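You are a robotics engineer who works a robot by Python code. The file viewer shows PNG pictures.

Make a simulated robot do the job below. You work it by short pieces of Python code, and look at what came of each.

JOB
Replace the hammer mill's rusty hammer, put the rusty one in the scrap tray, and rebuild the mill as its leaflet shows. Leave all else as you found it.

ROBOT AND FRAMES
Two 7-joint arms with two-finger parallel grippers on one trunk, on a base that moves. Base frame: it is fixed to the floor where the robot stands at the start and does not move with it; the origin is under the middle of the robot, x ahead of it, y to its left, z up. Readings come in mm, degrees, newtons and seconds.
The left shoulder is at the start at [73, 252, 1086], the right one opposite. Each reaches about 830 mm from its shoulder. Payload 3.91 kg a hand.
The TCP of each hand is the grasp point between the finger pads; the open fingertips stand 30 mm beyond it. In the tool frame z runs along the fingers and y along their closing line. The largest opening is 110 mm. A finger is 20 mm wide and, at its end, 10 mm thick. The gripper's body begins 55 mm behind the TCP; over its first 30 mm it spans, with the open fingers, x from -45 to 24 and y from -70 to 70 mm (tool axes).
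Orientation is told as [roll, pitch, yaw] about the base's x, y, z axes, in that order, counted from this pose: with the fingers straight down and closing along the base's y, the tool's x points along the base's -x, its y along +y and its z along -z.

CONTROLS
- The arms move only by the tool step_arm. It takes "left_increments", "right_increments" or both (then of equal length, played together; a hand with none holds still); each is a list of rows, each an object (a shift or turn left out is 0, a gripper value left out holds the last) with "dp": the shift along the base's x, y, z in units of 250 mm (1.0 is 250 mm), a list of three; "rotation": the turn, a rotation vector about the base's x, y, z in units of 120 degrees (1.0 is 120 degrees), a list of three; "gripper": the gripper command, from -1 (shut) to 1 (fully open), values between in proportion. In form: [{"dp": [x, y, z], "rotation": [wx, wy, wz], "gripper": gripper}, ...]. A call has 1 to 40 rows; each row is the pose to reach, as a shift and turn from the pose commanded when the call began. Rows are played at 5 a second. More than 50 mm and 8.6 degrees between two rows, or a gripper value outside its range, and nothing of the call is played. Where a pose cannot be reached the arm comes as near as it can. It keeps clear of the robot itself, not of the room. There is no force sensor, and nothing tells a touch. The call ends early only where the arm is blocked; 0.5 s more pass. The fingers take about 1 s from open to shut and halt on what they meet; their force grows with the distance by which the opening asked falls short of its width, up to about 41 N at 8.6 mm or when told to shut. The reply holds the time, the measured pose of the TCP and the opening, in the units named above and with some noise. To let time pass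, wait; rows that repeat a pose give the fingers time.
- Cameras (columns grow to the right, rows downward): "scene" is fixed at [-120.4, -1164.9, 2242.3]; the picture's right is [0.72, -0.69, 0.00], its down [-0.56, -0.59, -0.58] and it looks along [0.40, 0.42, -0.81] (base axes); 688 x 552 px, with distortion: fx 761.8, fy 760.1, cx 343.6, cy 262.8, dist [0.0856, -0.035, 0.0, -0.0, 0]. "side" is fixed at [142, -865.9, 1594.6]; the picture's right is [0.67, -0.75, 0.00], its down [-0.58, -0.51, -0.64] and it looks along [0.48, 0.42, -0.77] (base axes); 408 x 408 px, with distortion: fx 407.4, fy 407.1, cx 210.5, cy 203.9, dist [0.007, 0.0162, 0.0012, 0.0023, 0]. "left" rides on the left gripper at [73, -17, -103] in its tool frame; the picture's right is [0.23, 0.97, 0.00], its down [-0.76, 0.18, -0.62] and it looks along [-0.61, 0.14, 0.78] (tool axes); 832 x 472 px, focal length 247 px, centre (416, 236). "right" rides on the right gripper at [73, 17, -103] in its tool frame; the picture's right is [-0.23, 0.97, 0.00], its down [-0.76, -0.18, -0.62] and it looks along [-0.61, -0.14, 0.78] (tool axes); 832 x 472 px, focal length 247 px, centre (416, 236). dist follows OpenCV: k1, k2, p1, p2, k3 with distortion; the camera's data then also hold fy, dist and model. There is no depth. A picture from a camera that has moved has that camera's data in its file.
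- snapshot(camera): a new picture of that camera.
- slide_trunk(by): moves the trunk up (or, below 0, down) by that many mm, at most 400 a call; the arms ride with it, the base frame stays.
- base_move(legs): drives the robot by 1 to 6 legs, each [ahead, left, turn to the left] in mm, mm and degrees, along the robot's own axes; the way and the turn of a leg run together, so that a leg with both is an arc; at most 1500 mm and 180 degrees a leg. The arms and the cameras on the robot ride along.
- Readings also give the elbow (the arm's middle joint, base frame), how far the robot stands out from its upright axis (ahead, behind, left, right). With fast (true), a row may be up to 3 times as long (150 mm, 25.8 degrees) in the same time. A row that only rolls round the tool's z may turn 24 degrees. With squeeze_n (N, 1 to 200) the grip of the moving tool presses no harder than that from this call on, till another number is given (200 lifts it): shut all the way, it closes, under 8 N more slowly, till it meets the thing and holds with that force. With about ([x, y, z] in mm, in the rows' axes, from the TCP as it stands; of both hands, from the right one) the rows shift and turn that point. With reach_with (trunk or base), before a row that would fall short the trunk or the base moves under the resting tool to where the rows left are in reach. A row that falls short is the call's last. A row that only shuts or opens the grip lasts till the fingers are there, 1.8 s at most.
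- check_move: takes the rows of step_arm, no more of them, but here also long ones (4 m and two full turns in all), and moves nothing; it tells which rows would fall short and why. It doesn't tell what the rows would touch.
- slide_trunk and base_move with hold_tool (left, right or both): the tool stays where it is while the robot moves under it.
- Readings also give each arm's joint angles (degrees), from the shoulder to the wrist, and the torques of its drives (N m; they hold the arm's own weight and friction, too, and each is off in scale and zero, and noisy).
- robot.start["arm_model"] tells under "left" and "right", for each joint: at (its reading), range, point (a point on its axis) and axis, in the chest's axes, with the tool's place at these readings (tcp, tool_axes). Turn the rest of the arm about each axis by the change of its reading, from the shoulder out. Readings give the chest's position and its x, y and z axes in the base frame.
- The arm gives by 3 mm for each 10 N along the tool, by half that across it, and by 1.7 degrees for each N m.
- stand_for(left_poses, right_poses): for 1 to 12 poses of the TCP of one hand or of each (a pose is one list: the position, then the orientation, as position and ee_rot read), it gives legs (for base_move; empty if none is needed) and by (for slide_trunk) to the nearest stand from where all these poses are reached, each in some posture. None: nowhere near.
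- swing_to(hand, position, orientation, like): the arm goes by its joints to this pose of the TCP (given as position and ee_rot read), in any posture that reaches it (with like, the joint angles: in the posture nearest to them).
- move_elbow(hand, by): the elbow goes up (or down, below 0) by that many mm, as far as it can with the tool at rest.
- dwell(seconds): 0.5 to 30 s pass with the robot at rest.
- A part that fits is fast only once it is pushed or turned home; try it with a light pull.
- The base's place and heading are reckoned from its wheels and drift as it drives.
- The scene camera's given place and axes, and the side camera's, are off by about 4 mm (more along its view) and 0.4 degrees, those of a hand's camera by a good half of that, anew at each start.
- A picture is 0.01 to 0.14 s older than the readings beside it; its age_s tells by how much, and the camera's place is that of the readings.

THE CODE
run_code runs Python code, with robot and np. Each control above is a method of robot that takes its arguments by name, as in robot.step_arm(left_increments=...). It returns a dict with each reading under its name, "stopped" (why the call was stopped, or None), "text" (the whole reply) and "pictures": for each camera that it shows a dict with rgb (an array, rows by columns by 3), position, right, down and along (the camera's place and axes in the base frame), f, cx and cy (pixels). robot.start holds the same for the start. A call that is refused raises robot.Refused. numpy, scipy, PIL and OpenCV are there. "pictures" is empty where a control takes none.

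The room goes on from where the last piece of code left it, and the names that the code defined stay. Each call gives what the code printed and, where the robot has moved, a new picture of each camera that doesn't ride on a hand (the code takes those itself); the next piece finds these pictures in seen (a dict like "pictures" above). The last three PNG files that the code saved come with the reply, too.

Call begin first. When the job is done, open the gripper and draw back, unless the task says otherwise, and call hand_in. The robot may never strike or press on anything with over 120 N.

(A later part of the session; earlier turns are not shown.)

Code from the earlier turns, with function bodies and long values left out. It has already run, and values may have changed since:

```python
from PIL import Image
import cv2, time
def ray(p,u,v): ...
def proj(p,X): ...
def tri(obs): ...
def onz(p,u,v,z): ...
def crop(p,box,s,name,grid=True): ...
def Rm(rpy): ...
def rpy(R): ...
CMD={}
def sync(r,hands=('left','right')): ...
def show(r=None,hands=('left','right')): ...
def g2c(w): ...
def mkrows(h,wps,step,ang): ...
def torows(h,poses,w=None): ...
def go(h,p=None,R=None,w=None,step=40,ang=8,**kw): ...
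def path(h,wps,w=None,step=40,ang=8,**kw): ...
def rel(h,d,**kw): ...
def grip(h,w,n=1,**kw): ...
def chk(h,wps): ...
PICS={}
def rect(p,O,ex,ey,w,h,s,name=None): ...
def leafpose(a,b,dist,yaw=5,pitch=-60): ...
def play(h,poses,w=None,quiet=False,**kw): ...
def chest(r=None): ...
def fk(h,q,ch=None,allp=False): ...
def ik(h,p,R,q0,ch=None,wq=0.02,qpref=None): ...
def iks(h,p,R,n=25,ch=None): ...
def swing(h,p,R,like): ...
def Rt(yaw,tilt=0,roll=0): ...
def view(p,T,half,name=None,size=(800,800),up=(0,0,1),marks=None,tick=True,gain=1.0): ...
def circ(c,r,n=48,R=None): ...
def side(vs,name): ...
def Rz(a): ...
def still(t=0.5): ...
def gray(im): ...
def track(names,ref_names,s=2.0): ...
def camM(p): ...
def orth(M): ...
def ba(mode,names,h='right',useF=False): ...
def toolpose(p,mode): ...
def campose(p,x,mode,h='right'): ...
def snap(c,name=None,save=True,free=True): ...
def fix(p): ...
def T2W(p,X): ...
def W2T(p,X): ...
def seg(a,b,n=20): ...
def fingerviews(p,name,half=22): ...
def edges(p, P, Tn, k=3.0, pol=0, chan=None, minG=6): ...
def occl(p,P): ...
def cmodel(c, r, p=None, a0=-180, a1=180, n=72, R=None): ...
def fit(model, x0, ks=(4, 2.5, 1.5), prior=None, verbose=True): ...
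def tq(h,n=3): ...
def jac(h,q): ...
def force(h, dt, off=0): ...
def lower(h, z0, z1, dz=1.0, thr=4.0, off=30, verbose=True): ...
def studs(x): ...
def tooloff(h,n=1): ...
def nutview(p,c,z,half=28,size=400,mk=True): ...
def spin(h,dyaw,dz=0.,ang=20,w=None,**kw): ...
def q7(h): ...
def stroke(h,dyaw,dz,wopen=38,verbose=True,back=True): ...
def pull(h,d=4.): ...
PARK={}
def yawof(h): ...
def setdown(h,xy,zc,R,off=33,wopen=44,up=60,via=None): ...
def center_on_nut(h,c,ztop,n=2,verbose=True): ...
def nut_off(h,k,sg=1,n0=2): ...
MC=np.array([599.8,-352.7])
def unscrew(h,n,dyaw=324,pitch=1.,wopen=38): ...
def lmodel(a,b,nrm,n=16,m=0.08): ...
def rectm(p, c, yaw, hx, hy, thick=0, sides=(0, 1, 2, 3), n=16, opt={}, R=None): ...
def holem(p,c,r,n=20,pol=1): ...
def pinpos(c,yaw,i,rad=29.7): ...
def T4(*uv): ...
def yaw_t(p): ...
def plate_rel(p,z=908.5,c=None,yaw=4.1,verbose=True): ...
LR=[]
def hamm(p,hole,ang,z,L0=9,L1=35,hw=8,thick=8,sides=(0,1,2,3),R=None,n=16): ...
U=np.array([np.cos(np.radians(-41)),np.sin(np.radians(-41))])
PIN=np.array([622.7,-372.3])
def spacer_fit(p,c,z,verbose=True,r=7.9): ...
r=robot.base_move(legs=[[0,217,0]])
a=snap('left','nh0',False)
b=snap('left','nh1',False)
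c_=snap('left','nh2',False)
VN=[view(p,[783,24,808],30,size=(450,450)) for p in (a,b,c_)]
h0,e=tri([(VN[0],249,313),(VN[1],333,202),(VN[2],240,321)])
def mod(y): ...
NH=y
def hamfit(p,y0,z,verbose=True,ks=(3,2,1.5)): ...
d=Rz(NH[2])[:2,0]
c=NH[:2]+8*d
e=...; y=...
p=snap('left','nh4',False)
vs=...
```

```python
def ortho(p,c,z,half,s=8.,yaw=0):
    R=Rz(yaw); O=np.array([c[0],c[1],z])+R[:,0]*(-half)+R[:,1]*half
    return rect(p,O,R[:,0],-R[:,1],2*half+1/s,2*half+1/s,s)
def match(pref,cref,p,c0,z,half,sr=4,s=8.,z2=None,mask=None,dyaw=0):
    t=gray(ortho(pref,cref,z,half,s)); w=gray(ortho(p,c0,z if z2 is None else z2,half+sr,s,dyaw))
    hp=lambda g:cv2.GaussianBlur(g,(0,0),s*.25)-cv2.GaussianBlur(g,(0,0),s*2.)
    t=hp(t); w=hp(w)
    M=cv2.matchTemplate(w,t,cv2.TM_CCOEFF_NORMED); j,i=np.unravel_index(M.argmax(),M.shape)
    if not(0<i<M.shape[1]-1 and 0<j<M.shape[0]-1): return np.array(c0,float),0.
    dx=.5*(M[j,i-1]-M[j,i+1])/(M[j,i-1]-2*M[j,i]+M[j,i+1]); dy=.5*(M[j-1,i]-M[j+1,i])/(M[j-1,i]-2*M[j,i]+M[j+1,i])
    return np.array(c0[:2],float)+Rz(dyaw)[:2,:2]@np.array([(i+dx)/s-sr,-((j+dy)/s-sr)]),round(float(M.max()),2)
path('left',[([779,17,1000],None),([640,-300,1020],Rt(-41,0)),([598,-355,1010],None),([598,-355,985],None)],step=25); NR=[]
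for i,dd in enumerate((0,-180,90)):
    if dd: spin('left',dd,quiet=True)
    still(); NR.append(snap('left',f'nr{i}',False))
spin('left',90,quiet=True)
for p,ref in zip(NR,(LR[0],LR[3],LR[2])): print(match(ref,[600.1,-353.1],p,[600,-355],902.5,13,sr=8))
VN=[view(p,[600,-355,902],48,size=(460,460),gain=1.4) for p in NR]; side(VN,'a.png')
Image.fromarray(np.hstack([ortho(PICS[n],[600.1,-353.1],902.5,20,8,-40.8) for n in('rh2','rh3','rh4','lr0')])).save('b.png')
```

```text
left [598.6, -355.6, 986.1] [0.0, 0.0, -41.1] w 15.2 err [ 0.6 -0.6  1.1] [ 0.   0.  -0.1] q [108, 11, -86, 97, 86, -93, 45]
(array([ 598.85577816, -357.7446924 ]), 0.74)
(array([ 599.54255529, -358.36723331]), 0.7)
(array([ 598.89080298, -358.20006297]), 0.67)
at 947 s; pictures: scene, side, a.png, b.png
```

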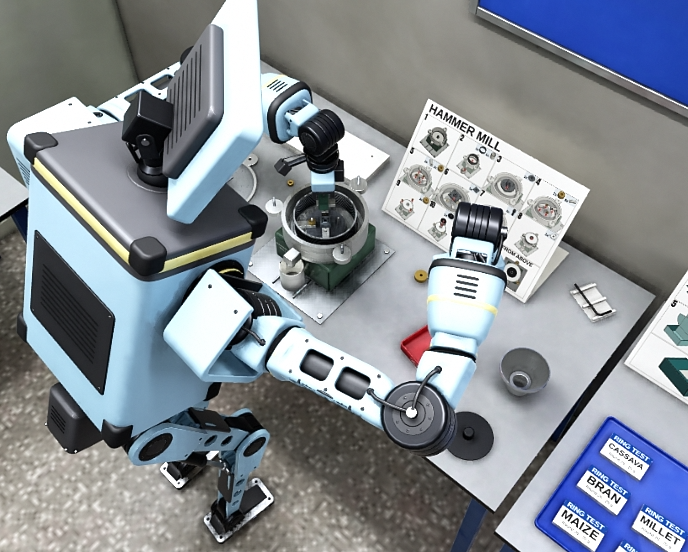

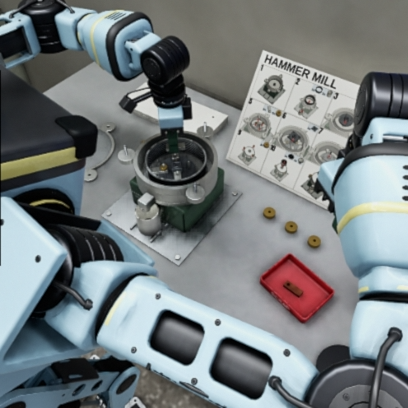

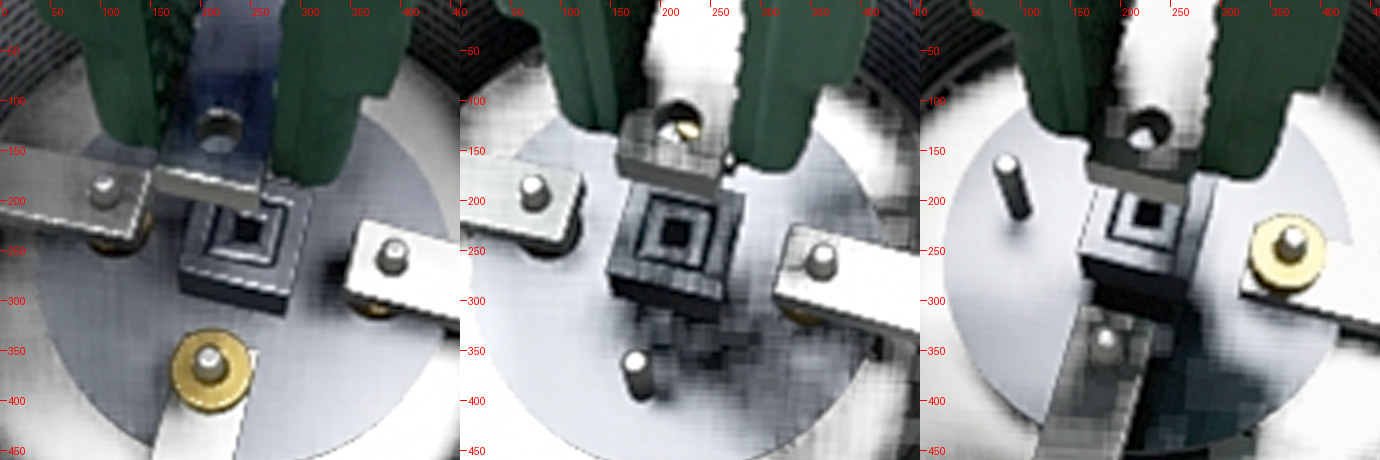

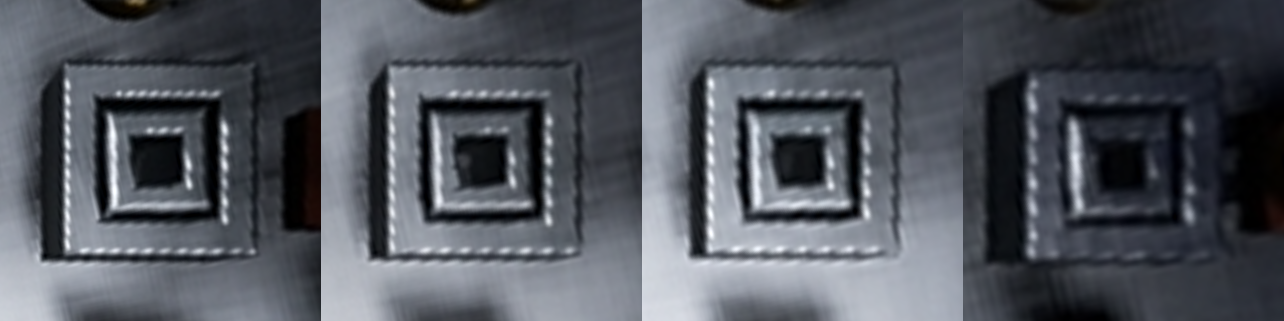

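```python
pa,e=tri([(VN[0],105,185),(VN[1],362,254)]); pb,e2=tri([(VN[0],394,250),(VN[1],73,184),(VN[2],186,338)]); pc,e3=tri([(VN[1],174,360),(VN[2],87,163)]); print(pa,e,pb,e2,pc,e3)
print('angle',np.degrees(np.arctan2(*(pa-pb)[1::-1]))-90)
MC2=np.array([599.1,-358.1]); RA=-40.9
for n in('rh2','rh3','rh4'):
    p=PICS[n]; hub,sc=match(PICS['rh2'],[600.1,-353.1],p,[600.1,-353.1],902.5,13); pin=hub+30*Rz(-40.8)[:2,0]
    print(n,hub.round(2),sc,'pin in tool',W2T(p,[*pin,900])[0].round(2))
def ham_err(ref):
    still(); p=snap('left',save=False); hub,sc=match(PICS[ref[0]],ref[1],p,MC2,902.5,13)
    pin=hub+30*Rz(RA)[:2,0]; hole=T2W(p,[8.0,-0.15,28])[0]; e=pin-hole[:2]
    print('hub',hub.round(2),sc,'err',e.round(2),'t',p['t'].round(1),'cmd',CMD['left'][0].round(1),'rpy',rpy(p['Rt']).round(2)); return e,p,pin
c=MC2+38*Rz(RA)[:2,0]
go('left',[c[0]-0.8,c[1]+.3,974],Rt(RA,0),step=8,quiet=True)
REF=('rh2',[600.1,-353.1])
for i in range(4):
    e,p,pin=ham_err(REF)
    if np.linalg.norm(e)<0.35: break
    rel('left',[e[0]*.8,e[1]*.8,0],quiet=True)
view(p,T2W(p,[8,0,45])[0],22,'a.png',size=(600,700),gain=1.6,marks=[[*pin,911],circ([*pin,886.3],3,16),T2W(p,circ([8,-.15,24.1],3.6,16))]);
```

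```text
[ 618.5 -335.2  908.3] [[-1.7, -0.1], [-1.8, 0.1]] [ 591.6 -368.6  897.2] [[-88.9, -5.7], [82.4, 48.0], [51.7, -167.2]] [ 621.7 -377.9  910.5] [[-0.8, -0.8], [-0.7, 0.7]]
angle -38.84759418607144
rh2 [ 600.1 -353.1] 0.99 pin in tool [ 7.92 -0.1  20.51]
rh3 [ 600.42 -353.33] 0.94 pin in tool [ 7.68 -0.42 47.8 ]
rh4 [ 600.23 -353.06] 0.91 pin in tool [ 7.67 -0.67 69.05]
hub [ 599.39 -357.05] 0.92 err [ 0.3  -1.18] t [ 627.9 -380.7  975.1] cmd [ 627.  -382.7  974. ] rpy [  0.22   0.01 -40.68]
hub [ 598.63 -358.01] 0.92 err [0.15 0.23] t [ 627.3 -383.1  974.3] cmd [ 627.3 -383.6  974. ] rpy [  0.17   0.01 -40.67]
at 950 s; pictures: scene, side, a.png
```

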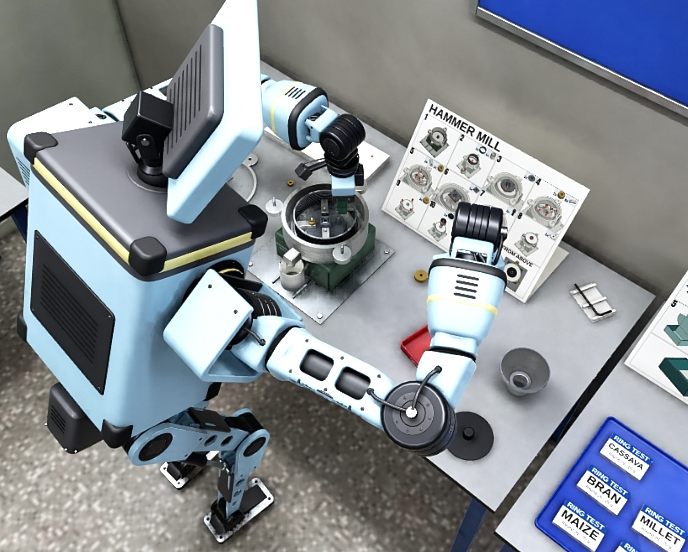

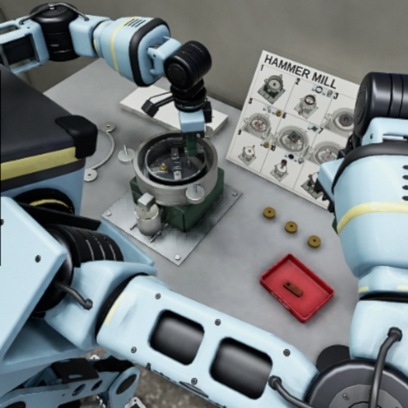

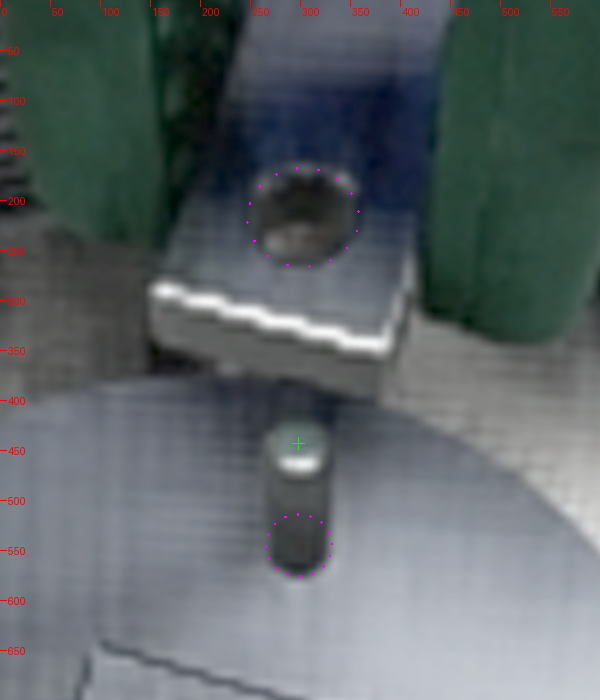

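```python
rel('left',[0,0,946-974],step=5,quiet=True)
for i in range(4):
    e,p,pin=ham_err(REF)
    if np.linalg.norm(e)<0.4: break
    rel('left',[e[0]*.8,e[1]*.8,0],quiet=True)
zz,F=lower('left',944.5,930,dz=1.0,thr=4,off=30)
e,p,pin=ham_err(REF)
view(p,T2W(p,[8,0,28])[0],22,'a.png',size=(600,600),gain=1.6,marks=[[*pin,911]]);
```

```text
hub [ 598.94 -358.01] 0.94 err [ 0.71 -0.3 ] t [ 627.  -382.5  946.3] cmd [ 627.3 -383.6  946. ] rpy [  0.19  -0.04 -40.75]
hub [ 598.91 -357.99] 0.94 err [ 0.68 -0.38] t [ 627.  -382.4  946.3] cmd [ 627.8 -383.9  946. ] rpy [  0.18  -0.03 -40.74]
hub [ 599.19 -358.33] 0.95 err [-0.45  0.56] t [ 628.4 -383.7  946.7] cmd [ 628.4 -384.2  946. ] rpy [  0.14   0.01 -40.66]
hub [ 599.14 -358.31] 0.94 err [-0.5   0.48] t [ 628.4 -383.6  946.7] cmd [ 628.  -383.7  946. ] rpy [  0.14   0.01 -40.65]
(943.5, 946.3, [-0.1, 0.3, 0.1])
(942.5, 943.6, [0.0, 0.1, 0.1])
(941.5, 941.6, [-0.1, -0.1, 0.5])
(940.5, 941.4, [-0.5, -0.5, 1.1])
(939.5, 941.4, [-0.4, -0.8, 1.0])
(938.5, 939.0, [-0.0, 0.2, 0.3])
(937.5, 939.1, [0.1, 0.2, -0.1])
(936.5, 938.3, [-0.0, 0.5, 0.7])
(935.5, 936.8, [-0.0, 0.4, 0.2])
(934.5, 935.5, [0.2, 0.2, 0.2])
(933.5, 935.4, [-0.3, -0.5, 0.6])
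(932.5, 932.3, [0.2, 0.3, 0.1])
(931.5, 932.1, [-0.2, 0.2, 0.7])
(930.5, 930.8, [-0.1, 0.3, 0.5])
(930, 930.8, [0.1, -0.1, 0.0])
hub [ 599.8  -358.02] 0.92 err [-0.2 -0.7] t [ 628.8 -382.1  931.6] cmd [ 627.6 -383.3  930. ] rpy [  0.18  -0.03 -40.66]
at 972 s; pictures: scene, side, a.png
```

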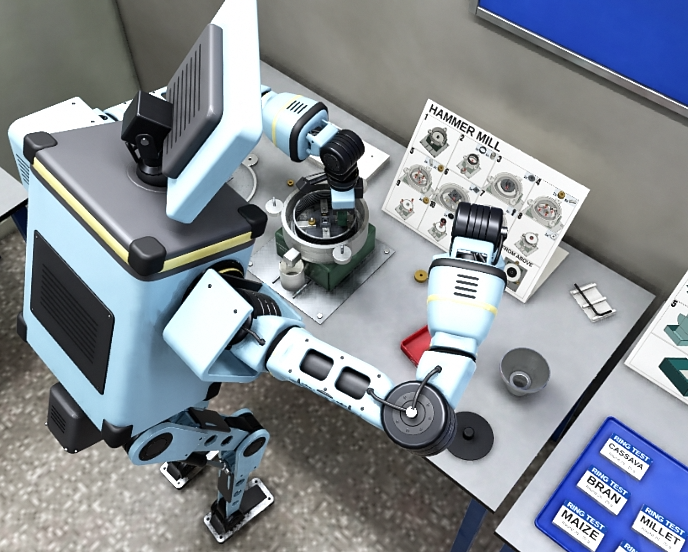

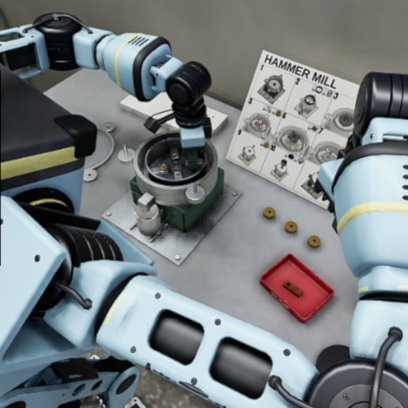

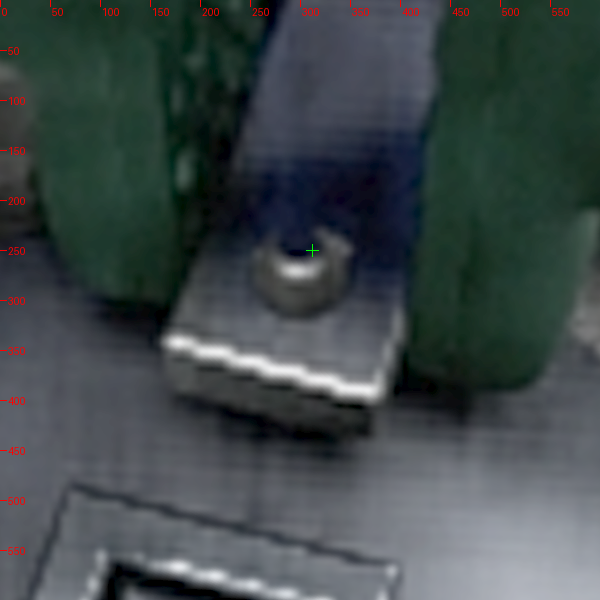

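```python
zz,F=lower('left',922,912,dz=1.0,thr=6,off=30)
p=snap('left',save=False); print(p['t'])
go('left',CMD['left'][0]+[0,0,1.5],quiet=True); grip('left',27,quiet=True); still(); a=snap('left','nh5',False)
rel('left',[0,0,946-CMD['left'][0][2]],step=5,quiet=True); still(); b=snap('left','nh6',False)
side([view(PICS['rh0'],[*(PIN+U*4),896],32,size=(600,600),gain=1.6),view(b,[*(MC2+U*34),896],32,size=(600,600),gain=1.6)],'a.png')
```

```text
(921.0, 920.6, [0.9, -0.9, 0.6])
(920.0, 920.5, [0.3, -0.1, 0.3])
(919.0, 920.6, [0.0, -0.0, -0.0])
(918.0, 918.8, [-0.1, 0.4, 0.9])
(917.0, 918.8, [-0.2, 0.6, 2.7])
(916.0, 918.8, [0.4, 1.5, 4.6])
(915.0, 918.7, [-0.4, 1.3, 5.9])
(914.0, 919.3, [-0.5, 1.6, 7.4])
[ 627.12268786 -382.46101568  919.73726744]
at 986 s; pictures: scene, side, a.png
```

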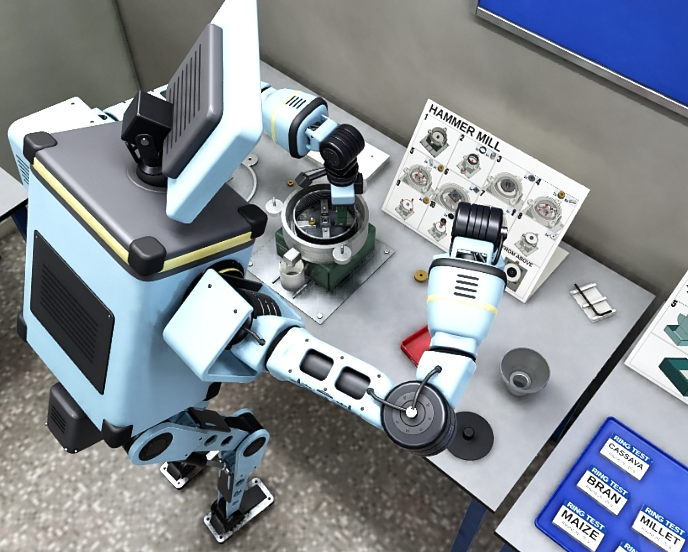

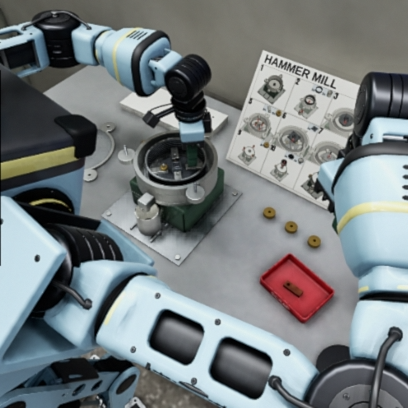

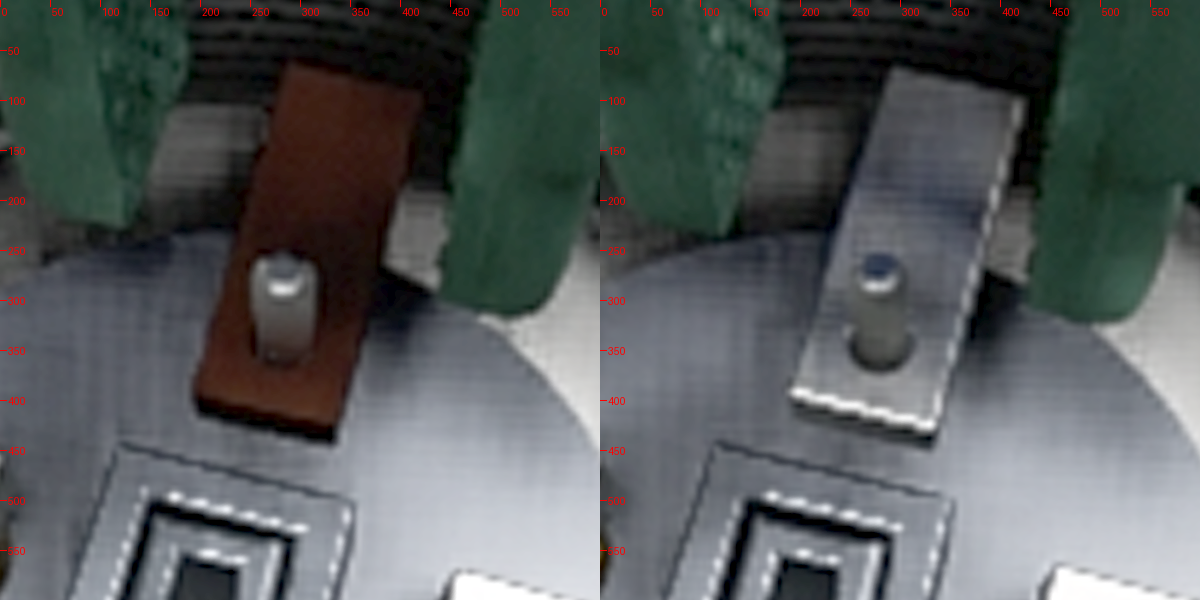

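```python
DR=np.array([-1.0,-5.3,0])
c=PARK['spacer'][0]+DR
path('left',[([*CMD['left'][0][:2],1015],None),([c[0],c[1],1010],PARK['spacer'][1]),([c[0],c[1],825],None)],w=30,step=25,quiet=True)
def spfit(p,c,z,verbose=True):
    return fit(lambda y:[(p,*cmodel([y[0],y[1],z],y[2],p,-95,95,n=30),dict(pol=1)),holem(p,[y[0],y[1],z],y[3],pol=1)],[c[0],c[1],8,3.4],ks=(4,2.5,1.5),verbose=verbose,prior=[.001,.001,2,2])
still(); a=snap('left',save=False); spin('left',-180,quiet=True); still(); b=snap('left',save=False); spin('left',180,quiet=True); still(); c_=snap('left',save=False)
for p in(a,b,c_): y=spfit(p,c,788.5); print(p['t'].round(1))
side([view(p,[*y[:2],788.5],16,size=(400,400),gain=1.5,marks=[circ([*y[:2],788.5],8,24),circ([*y[:2],788.5],3.4,12)]) for p in(a,b,c_)],'a.png')
```

```text
[ 681.24 -134.86    7.94    3.11] [(26, 0.05), (19, 0.11)]
[ 678.7 -133.9  826.5]
[ 682.8  -136.16    8.19    3.54] [(28, 0.1), (18, 0.06)]
[ 679. -134.  826.]
[ 681.81 -136.02    7.94    3.12] [(27, 0.05), (19, 0.06)]
[ 679.8 -134.5  825.7]
at 998 s; pictures: scene, side, a.png
```

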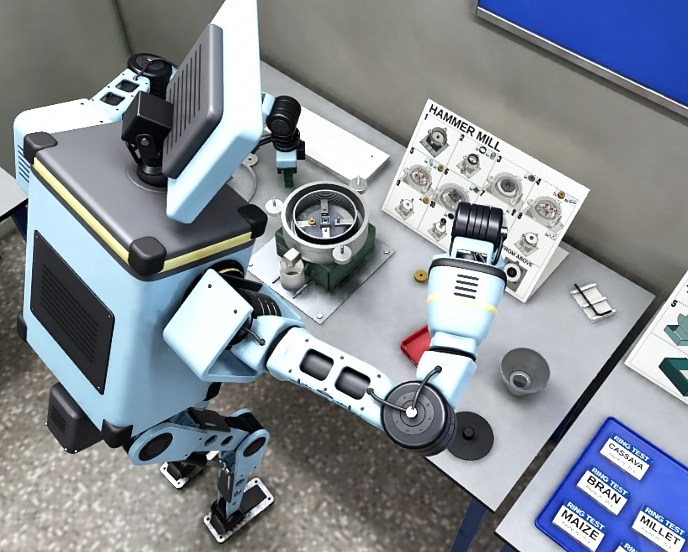

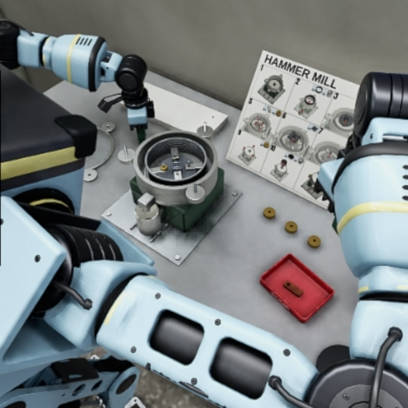

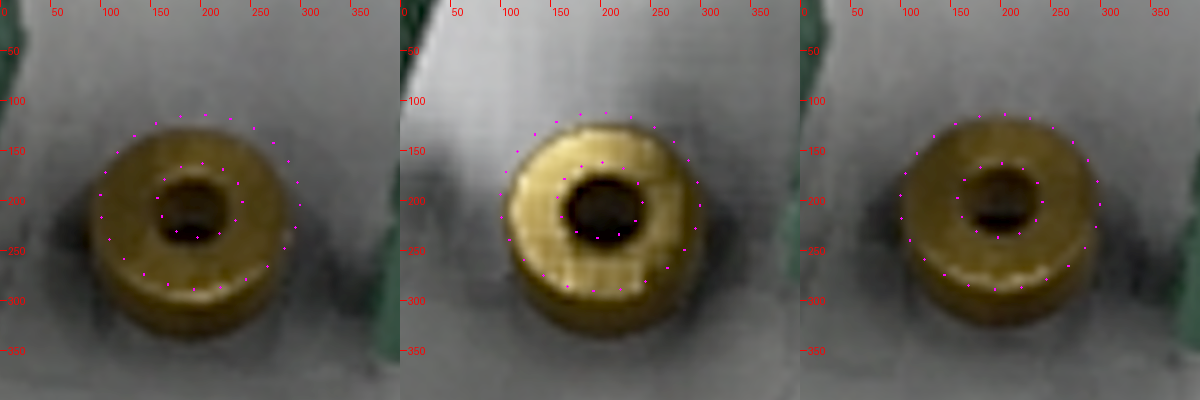

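```python
rel('left',[2.9,-1.6,0],quiet=True); rel('left',[0,0,-8],step=4,quiet=True)
for i in range(3):
    still(); p=snap('left',save=False); y=spfit(p,[682,-135.6],787,False); e=y[:2]-p['t'][:2]; print(e.round(2),p['t'].round(1))
    if np.linalg.norm(e)<0.6: break
    rel('left',[e[0]*.7,e[1]*.7,0],quiet=True)
rel('left',[0,0,809.3-CMD['left'][0][2]],step=3,quiet=True); still(); p=snap('left',save=False); y=spfit(p,[682,-135.6],787,False); print(p['t'],W2T(p,[*y[:2],787]).round(2)); SPZ=W2T(p,[*y[:2],787])[0][2]
grip('left',0,squeeze_n=20); rel('left',[0,0,30],step=5,quiet=True); still(); p=snap('left','sp5',False)
def toolpic(p):
    q=dict(p); q['position']=W2T(p,p['position'])[0]
    for k in('right','down','along'): q[k]=p[k]@p['Rt']
    q['t']=np.zeros(3); q['Rt']=np.eye(3); return q
for n in('sppark_held','sp5'):
    q=toolpic(PICS[n]); print(fit(lambda y:[holem(q,[y[0],y[1],SPZ],y[2],pol=1)],[0,0,3.2],ks=(2.5,1.5),verbose=False).round(2))
side([view(toolpic(PICS[n]),[0,0,SPZ],16,size=(400,400),gain=1.8,up=(0,0,-1),marks=[circ([0,0,SPZ],8,24),circ([0,0,SPZ],3.4,12)]) for n in('sp4','sppark_held','sp5')],'a.png')
```

```text
[-0.3  -0.57] [ 682.3 -135.5  817.7]
[-0.27 -0.54] [ 682.3 -135.5  817.7]
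[0.35 0.15] [ 681.5 -135.8  817.6]
[ 681.3317321  -135.81578837  810.94841779] [[-1.2   0.27 23.95]]
left [680.9, -136.2, 810.4] [0.1, -0.1, -41.0] w 15.2 err [-0.6  1.5  1.1] [ 0.  -0.1  0. ] q [92, 36, -92, 88, 74, -76, 13]
[-0.03 -0.23  3.28]
[-0.74 -1.26  3.87]
at 1006 s; pictures: scene, side, a.png
```

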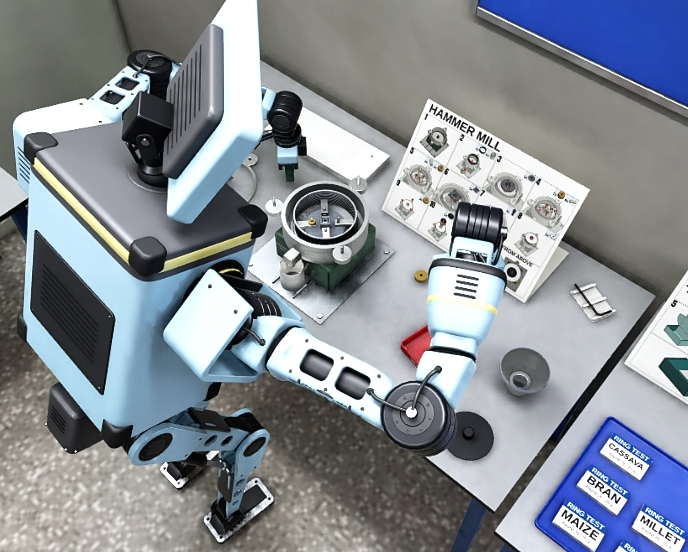

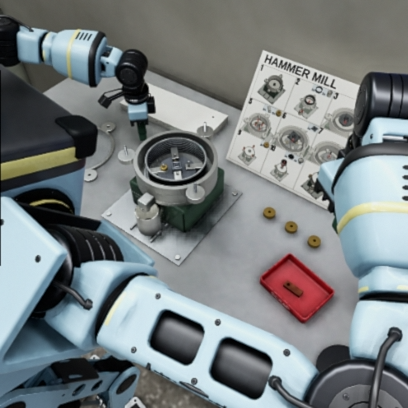

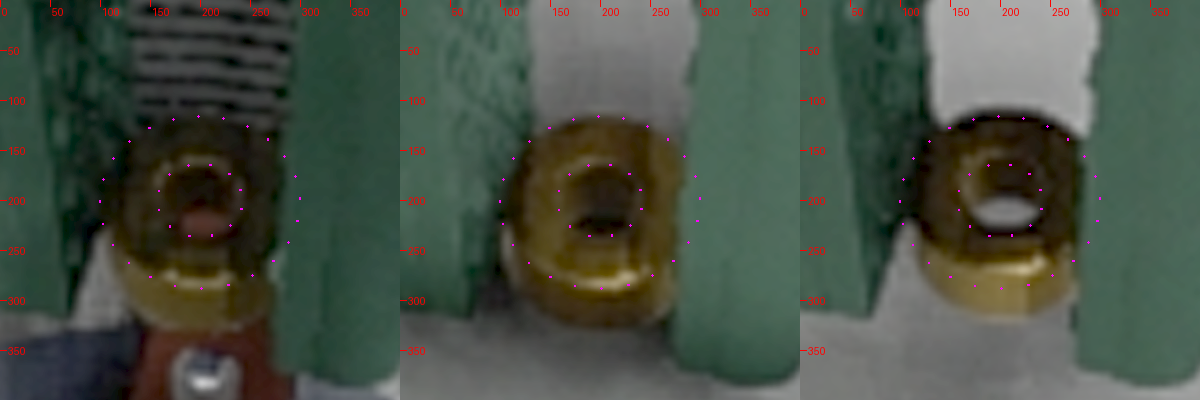

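```python
def ins_err(hole_t,ref=REF,verbose=True):
    still(); p=snap('left',save=False); hub,sc=match(PICS[ref[0]],ref[1],p,MC2,902.5,13)
    pin=hub+30*Rz(RA)[:2,0]; hole=T2W(p,hole_t)[0]; e=pin-hole[:2]
    if verbose: print('hub',hub.round(2),sc,'err',e.round(2),'t',p['t'].round(1),'cmd',CMD['left'][0].round(1),'rpy',rpy(p['Rt']).round(2))
    return e,p,pin
SPH=[-0.95,-0.25,28]
c=MC2+(30-0.95)*Rz(RA)[:2,0]
path('left',[([*CMD['left'][0][:2],1015],None),([c[0]-0.5,c[1]-.8,1015],Rt(RA,0)),([c[0]-0.5,c[1]-.8,968],None)],step=25,quiet=True)
e,p,pin=ins_err(SPH)
view(p,T2W(p,[0,0,42])[0],22,'a.png',size=(600,700),gain=1.6,marks=[[*pin,911],circ([*pin,894.3],3,16)]);
```

```text
hub [ 598.99 -357.84] 0.9 err [ 1.19 -1.08] t [ 619.9 -375.6  969.4] cmd [ 620.6 -377.9  968. ] rpy [  0.16  -0.06 -41.01]
at 1011 s; pictures: scene, side, a.png
```

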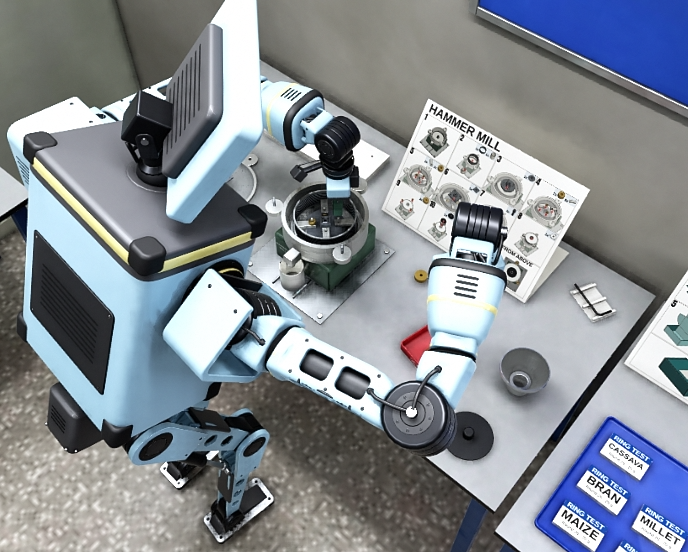

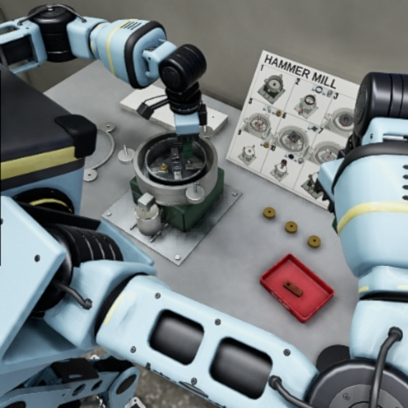

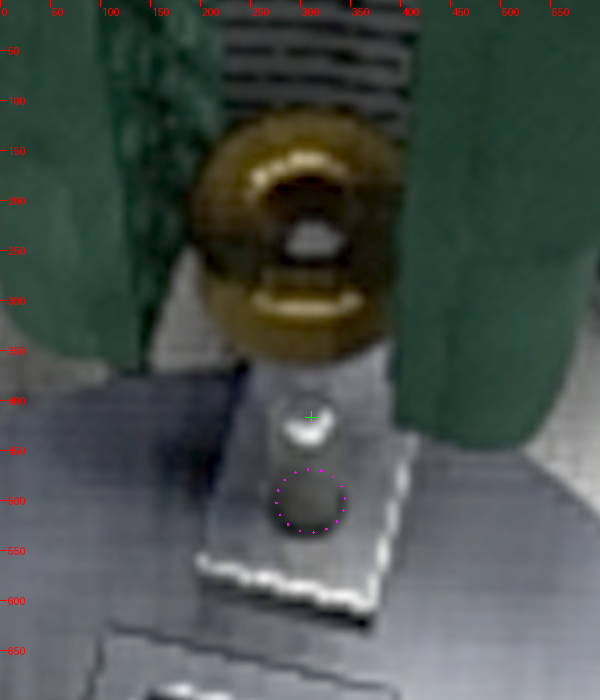

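```python
RA=-40.6
rel('left',[e[0]*.9+.1,e[1]*.9+.1,0],quiet=True); rel('left',[0,0,946-968],step=5,quiet=True)
for i in range(4):
    e,p,pin=ins_err(SPH)
    if np.linalg.norm(e)<0.55: break
    rel('left',[e[0]*.6,e[1]*.6,0],quiet=True)
zz,F=lower('left',944,920,dz=1.2,thr=5,off=30)
e,p,pin=ins_err(SPH)
view(p,T2W(p,[0,0,28])[0],22,'a.png',size=(600,600),gain=1.8,marks=[[*pin,911]]);
```

```text
hub [ 598.98 -357.26] 0.91 err [-1.09  1.2 ] t [ 622.3 -377.2  946.1] cmd [ 621.7 -378.8  946. ] rpy [  0.08  -0.03 -40.97]
hub [ 599.1  -357.08] 0.9 err [-0.11  0.41] t [ 621.4 -376.2  948.1] cmd [ 621.1 -378.1  946. ] rpy [  0.14  -0.09 -40.97]
(942.8, 942.9, [-0.2, 0.4, 0.3])
(941.6, 942.6, [-0.1, 0.3, 0.5])
(940.4, 940.4, [-0.5, 0.7, 0.9])
(939.2, 941.3, [0.1, -0.0, -0.5])
(938.0, 940.3, [-0.2, 0.3, 0.2])
(936.8, 937.9, [-0.2, 0.4, 0.5])
(935.6, 936.7, [-0.1, 0.4, 0.3])
(934.4, 935.1, [-0.1, 0.4, 0.5])
(933.2, 933.3, [-0.1, 0.4, 0.6])
(932.0, 932.7, [-0.1, 0.3, 0.2])
(930.8, 930.3, [-0.1, 0.4, 0.7])
(929.6, 929.1, [-0.0, 0.3, 0.3])
(928.4, 929.2, [0.1, 0.2, -0.0])
(927.2, 928.1, [-0.4, -0.2, 0.2])
(926.0, 928.4, [-0.2, 0.2, 0.4])
(924.8, 927.6, [0.3, 0.7, 2.3])
(923.6, 927.6, [-0.2, 1.2, 4.1])
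(922.4, 927.5, [-0.5, 1.8, 7.3])
hub [ 600.46 -358.05] 0.84 err [ 0.38 -0.02] t [ 622.2 -376.8  927.3] cmd [ 621.1 -378.1  922.4] rpy [  0.2   -0.14 -40.95]
at 1035 s; pictures: scene, side, a.png
```

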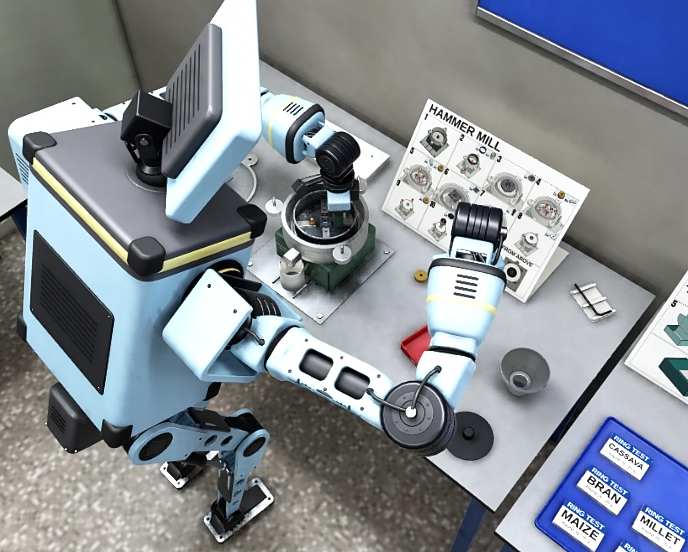

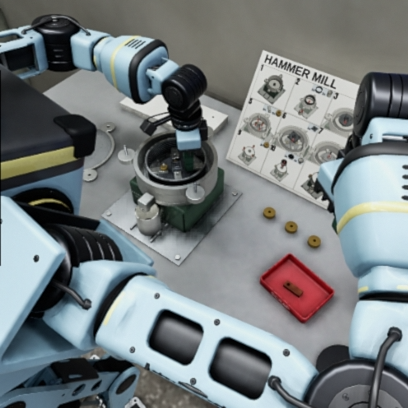

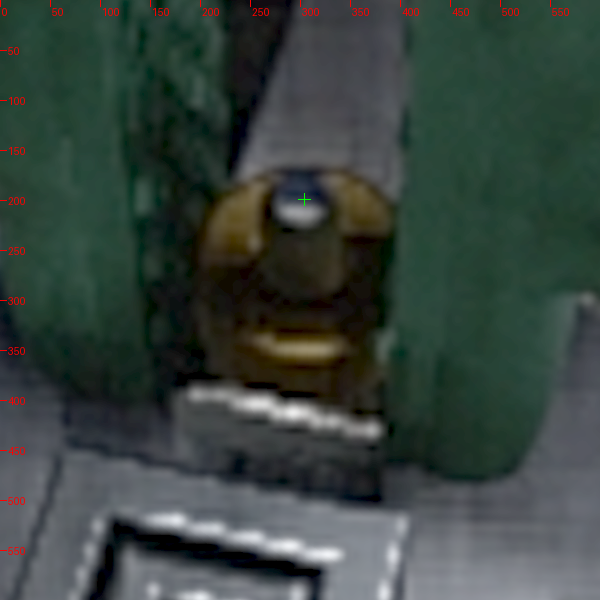

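```python
rel('left',[0,0,3],quiet=True); grip('left',27,quiet=True); rel('left',[0,0,25],step=5,quiet=True)
go('left',[MC2[0]-.5,MC2[1]-.8,972],w=100,step=10,quiet=True); LS=[]
for i,dd in enumerate((0,-45,-45,-90)):
    if dd: spin('left',dd,quiet=True)
    still(); LS.append(snap('left',f'ls{i}',False))
spin('left',135,quiet=True)
VS=[view(p,[*MC2,900],70,size=(700,700),gain=1.4) for p in LS]; side([VS[0],VS[3]],'a.png'); side([VS[1],VS[2]],'b.png')
```

```text
at 1046 s; pictures: scene, side, a.png, b.png
```

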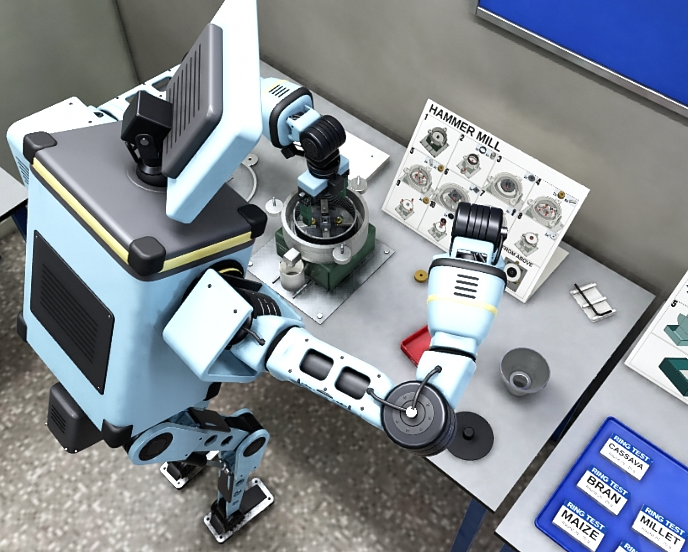

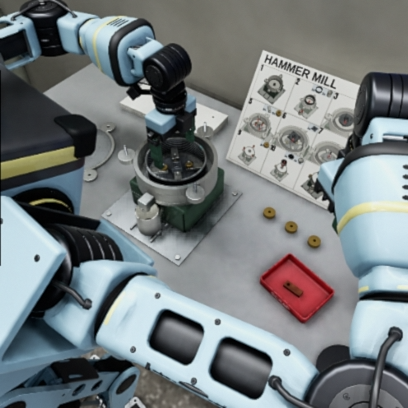

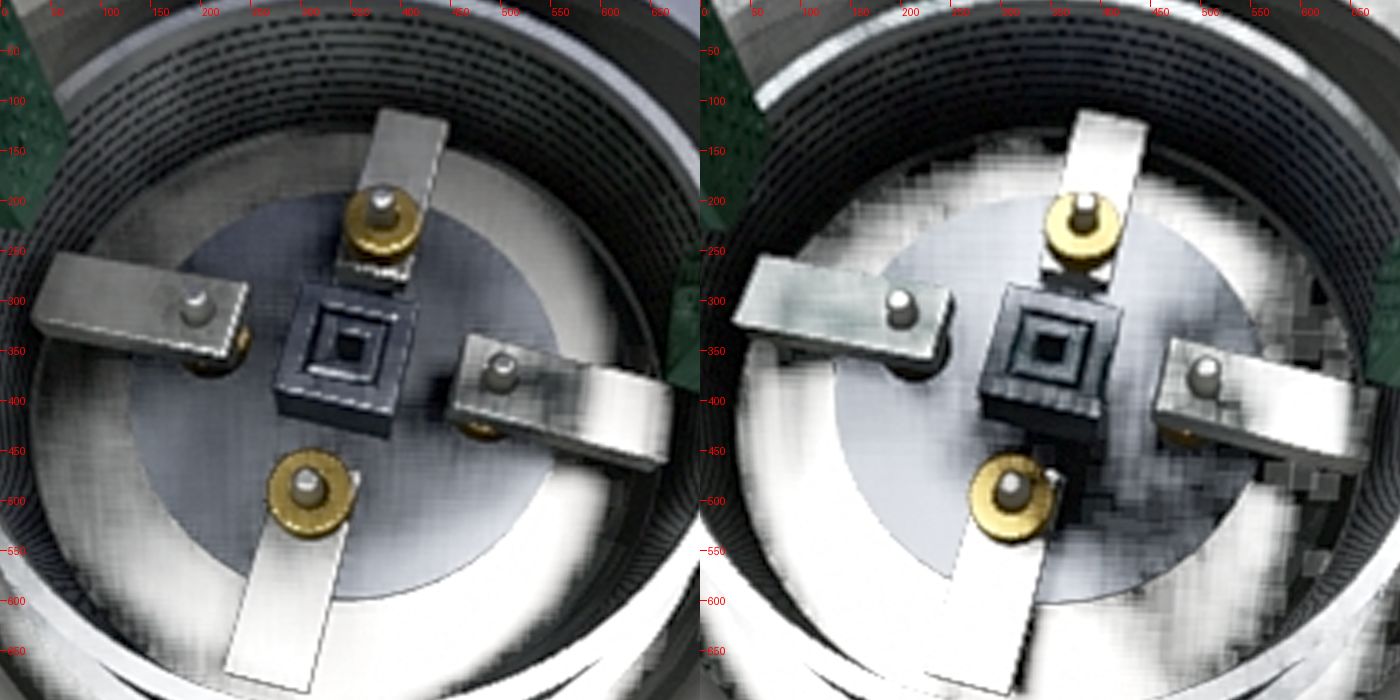

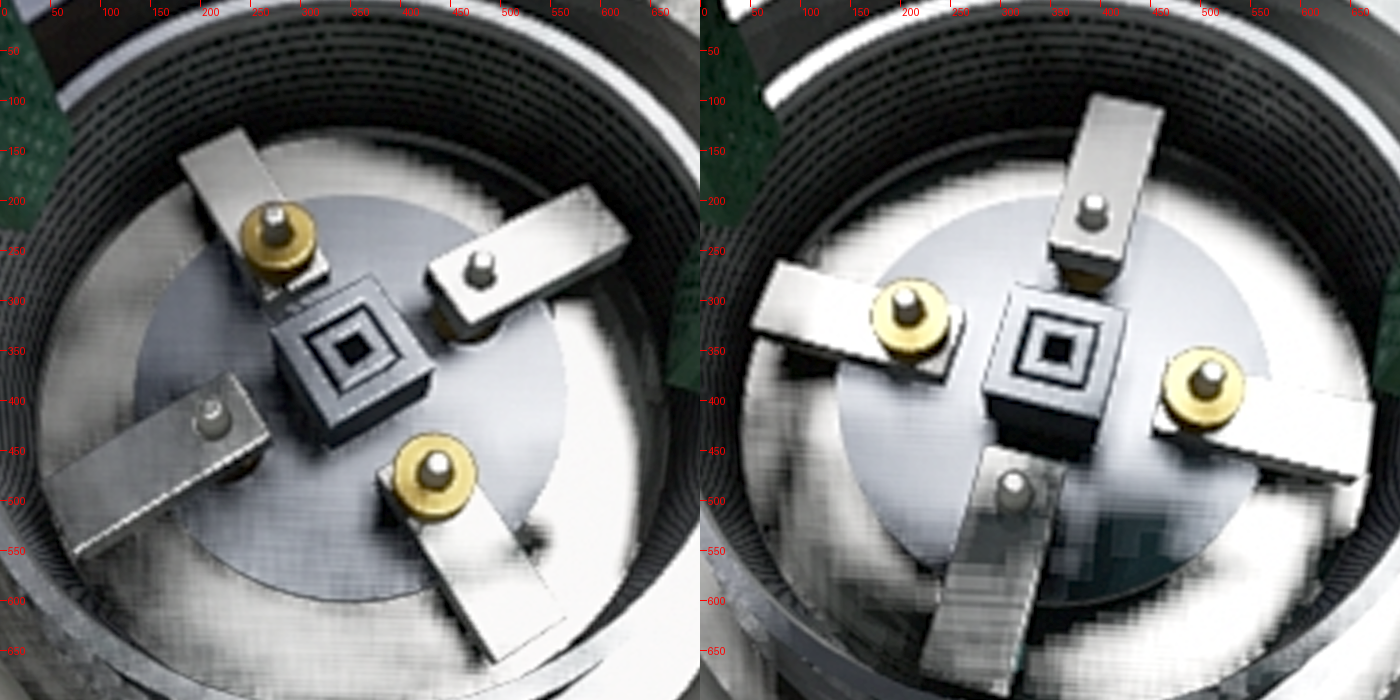

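```python
VS=[view(p,[*MC2,900],70,size=(700,700)) for p in LS]
def T4(*uv): return tri([(v,*x) for v,x in zip(VS,uv) if x is not None])
P0=T4((382,196),(274,211),(205,294),(311,484)); P1=T4((196,297),(212,411),(313,481),(506,369)); P2=T4((306,481),(437,461),(511,369),(385,201)); P3=T4((502,364),(482,260),(393,204),(200,299))
for P in(P0,P1,P2,P3): print(P)
PC=(P0[0]+P1[0]+P2[0]+P3[0])/4; print(PC,np.degrees(np.arctan2(*(P0[0]-P2[0])[1::-1]))+45,np.degrees(np.arctan2(*(P1[0]-P3[0])[1::-1]))-45)
def ringfit(p,c0,verbose=False):
    return fit(lambda y:[(p,*cmodel([y[0],y[1],926.8],y[2],p,95,265,n=80),dict(pol=1)),(p,*cmodel([y[0],y[1],926.8],y[3],p,95,265,n=80),dict(pol=-1))],[c0[0],c0[1],70.5,73.5],ks=(2.5,1.5),verbose=verbose,prior=[.001,.001,3,3])
for p in LS: print(ringfit(p,MC2,True),match(PICS['rh2'],[600.1,-353.1],p,MC2,902.5,13))
for n in('plg0','plg1','plup0','plup1','plup2','plup3'): print(n,ringfit(PICS[n],MC).round(2),PICS[n]['t'].round(2))
c=PARK['plate'][0]+DR
path('left',[([*CMD['left'][0][:2],1015],None),([c[0],c[1],1010],PARK['plate'][1]),([c[0],c[1],855],None)],w=76,step=25,quiet=True); still(); p=snap('left',save=False)
ZP=835.3-(931.5-908.5)
y=plate_rel(p,ZP,c=[541,-16.5],yaw=4)
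view(p,[*y[:2],ZP],50,'a.png',size=(600,600),gain=1.6,marks=[m[1] for m in rectm(p,[*y[:2],ZP],y[2],29.8,29.8)]+[circ([*y[:2],ZP+9.3],11,24)]);
```

```text
(array([ 622.2, -377.5,  909.8]), [[2.5, 1.9], [-1.6, 1.9], [-5.8, -0.2], [-0.2, -4.4]])
(array([ 618.5, -334.8,  908.5]), [[2.1, 3.3], [-1.8, -0.6], [-4.7, 0.6], [0.5, -3.4]])
(array([ 576. , -338.2,  909.3]), [[3.0, 0.5], [-0.5, 2.2], [-4.1, 0.2], [1.0, -2.8]])
(array([ 579.6, -380.6,  909.1]), [[1.7, 2.5], [-1.7, 1.5], [-3.9, -1.7], [1.1, -2.2]])
[ 599.075 -357.775  909.175] 4.613870897488447 4.657258561658061
[ 598.92 -357.14   70.52   73.25] [(12, 0.13), (23, 0.3)]
[ 598.92026048 -357.14164418   70.52130147   73.25405971] (array([ 599.18515966, -357.48780208]), 0.7)
[ 598.64 -357.98   70.8    73.48] [(18, 0.16), (20, 0.39)]
[ 598.64078073 -357.98358444   70.80027115   73.47577714] (array([ 598.75797924, -357.8089652 ]), 0.82)
[ 599.45 -359.16   70.46   73.62] [(35, 0.23), (29, 0.39)]
[ 599.44797513 -359.1550872    70.45516537   73.62238055] (array([ 598.90225889, -357.15197418]), 0.71)
[ 599.93 -358.17   70.43   72.95] [(14, 0.28), (19, 0.31)]
[ 599.93375557 -358.16588022   70.43184615   72.94678454] (array([ 600.40601768, -358.6313495 ]), 0.59)
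plg0 [ 600.06 -352.58   70.5    73.83] [ 600.3  -352.75  931.38]
plg1 [ 600.07 -352.61   70.52   73.9 ] [ 600.28 -352.75  931.47]
plup0 [ 600.38 -352.11   70.57   73.15] [ 600.14 -352.04  933.25]
plup1 [ 600.13 -352.79   70.59   73.14] [ 600.31 -352.62  936.94]
plup2 [ 599.98 -352.6    70.43   73.47] [ 600.34 -351.99  938.87]
plup3 [ 600.31 -352.42   70.68   73.29] [ 600.29 -352.14  942.51]
plate [542.06 -15.91   3.98] rel [ 4.36 -2.37] dyaw -0.19 tz 855.4
at 1052 s; pictures: scene, side, a.png
```

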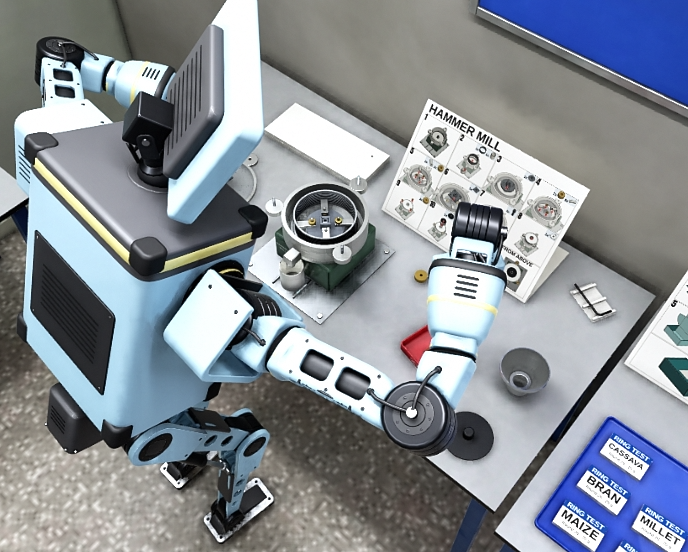

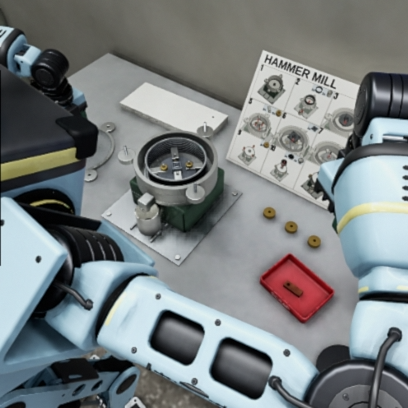

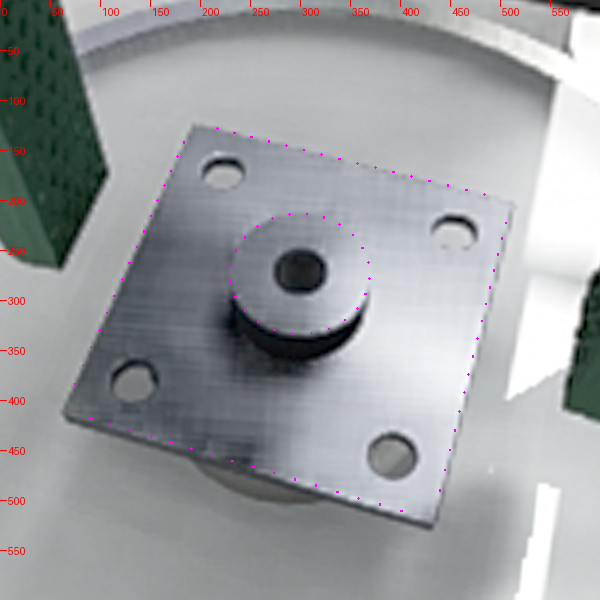

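```python
e=y[:2]-p['t'][:2]; rel('left',[e[0]*.9,e[1]*.9,-8],step=4,quiet=True)
for i in range(3):
    still(); p=snap('left',save=False); y=plate_rel(p,ZP,c=y[:2],yaw=4); e=y[:2]-p['t'][:2]
    if np.linalg.norm(e)<0.6: break
    rel('left',[e[0]*.7,e[1]*.7,0],quiet=True)
rel('left',[0,0,835-CMD['left'][0][2]],step=3,quiet=True); still(); p=snap('left',save=False); plate_rel(p,ZP,c=y[:2],yaw=4)
grip('left',0,squeeze_n=25); rel('left',[0,0,25],step=5,quiet=True); still(); p=snap('left','pl5',False)
def plate_inhand(p):
    q=toolpic(p)
    return fit(lambda y:rectm(q,[y[0],y[1],23.],y[2],29.8,29.8,n=20,sides=(0,2))+[holem(q,[y[0],y[1],13.7],4.2,24),(q,*cmodel([y[0],y[1],13.7],11.03,None,n=48),dict())]+[(q,*cmodel([*pinpos(y,y[2],i,30),23.],4.1,None,n=16),dict()) for i in range(4)],[0,0,0],ks=(2.5,1.5))
PH0=plate_inhand(PICS['plpark_held']); plate_inhand(PICS['plup3']); PH1=plate_inhand(p)
side([view(toolpic(PICS[n]),[0,0,22],45,size=(500,500),gain=1.5,up=(0,0,-1)) for n in('plpark_held','pl5')],'a.png')
```

```text
plate [541.76 -15.82   4.  ] rel [ 0.11 -0.45] dyaw -0.21 tz 847.9
plate [542.06 -16.1    3.8 ] rel [-0.47 -0.26] dyaw -0.39 tz 835.8
left [541.8, -16.1, 835.2] [0.1, 0.0, -85.9] w 59.9 err [-1.1  1.3  0.2] [ 0.  -0.1  0.1] q [91, 68, -95, 121, 70, -74, -29]
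[-0.02  0.06  0.27] [(15, 0.56), (20, 0.37), (24, 0.4), (39, 0.22), (15, 0.64), (9, 0.45), (13, 0.36), (16, 0.71)]
[-0.01  0.04 -0.01] [(14, 0.86), (18, 0.1), (11, 0.3), (38, 0.2), (16, 0.86), (9, 0.5), (12, 0.82), (16, 0.41)]
[0.21 0.07 0.5 ] [(18, 0.78), (19, 0.26), (24, 0.31), (43, 0.25), (16, 0.87), (9, 0.38), (14, 0.4), (16, 0.73)]
at 1058 s; pictures: scene, side, a.png
```

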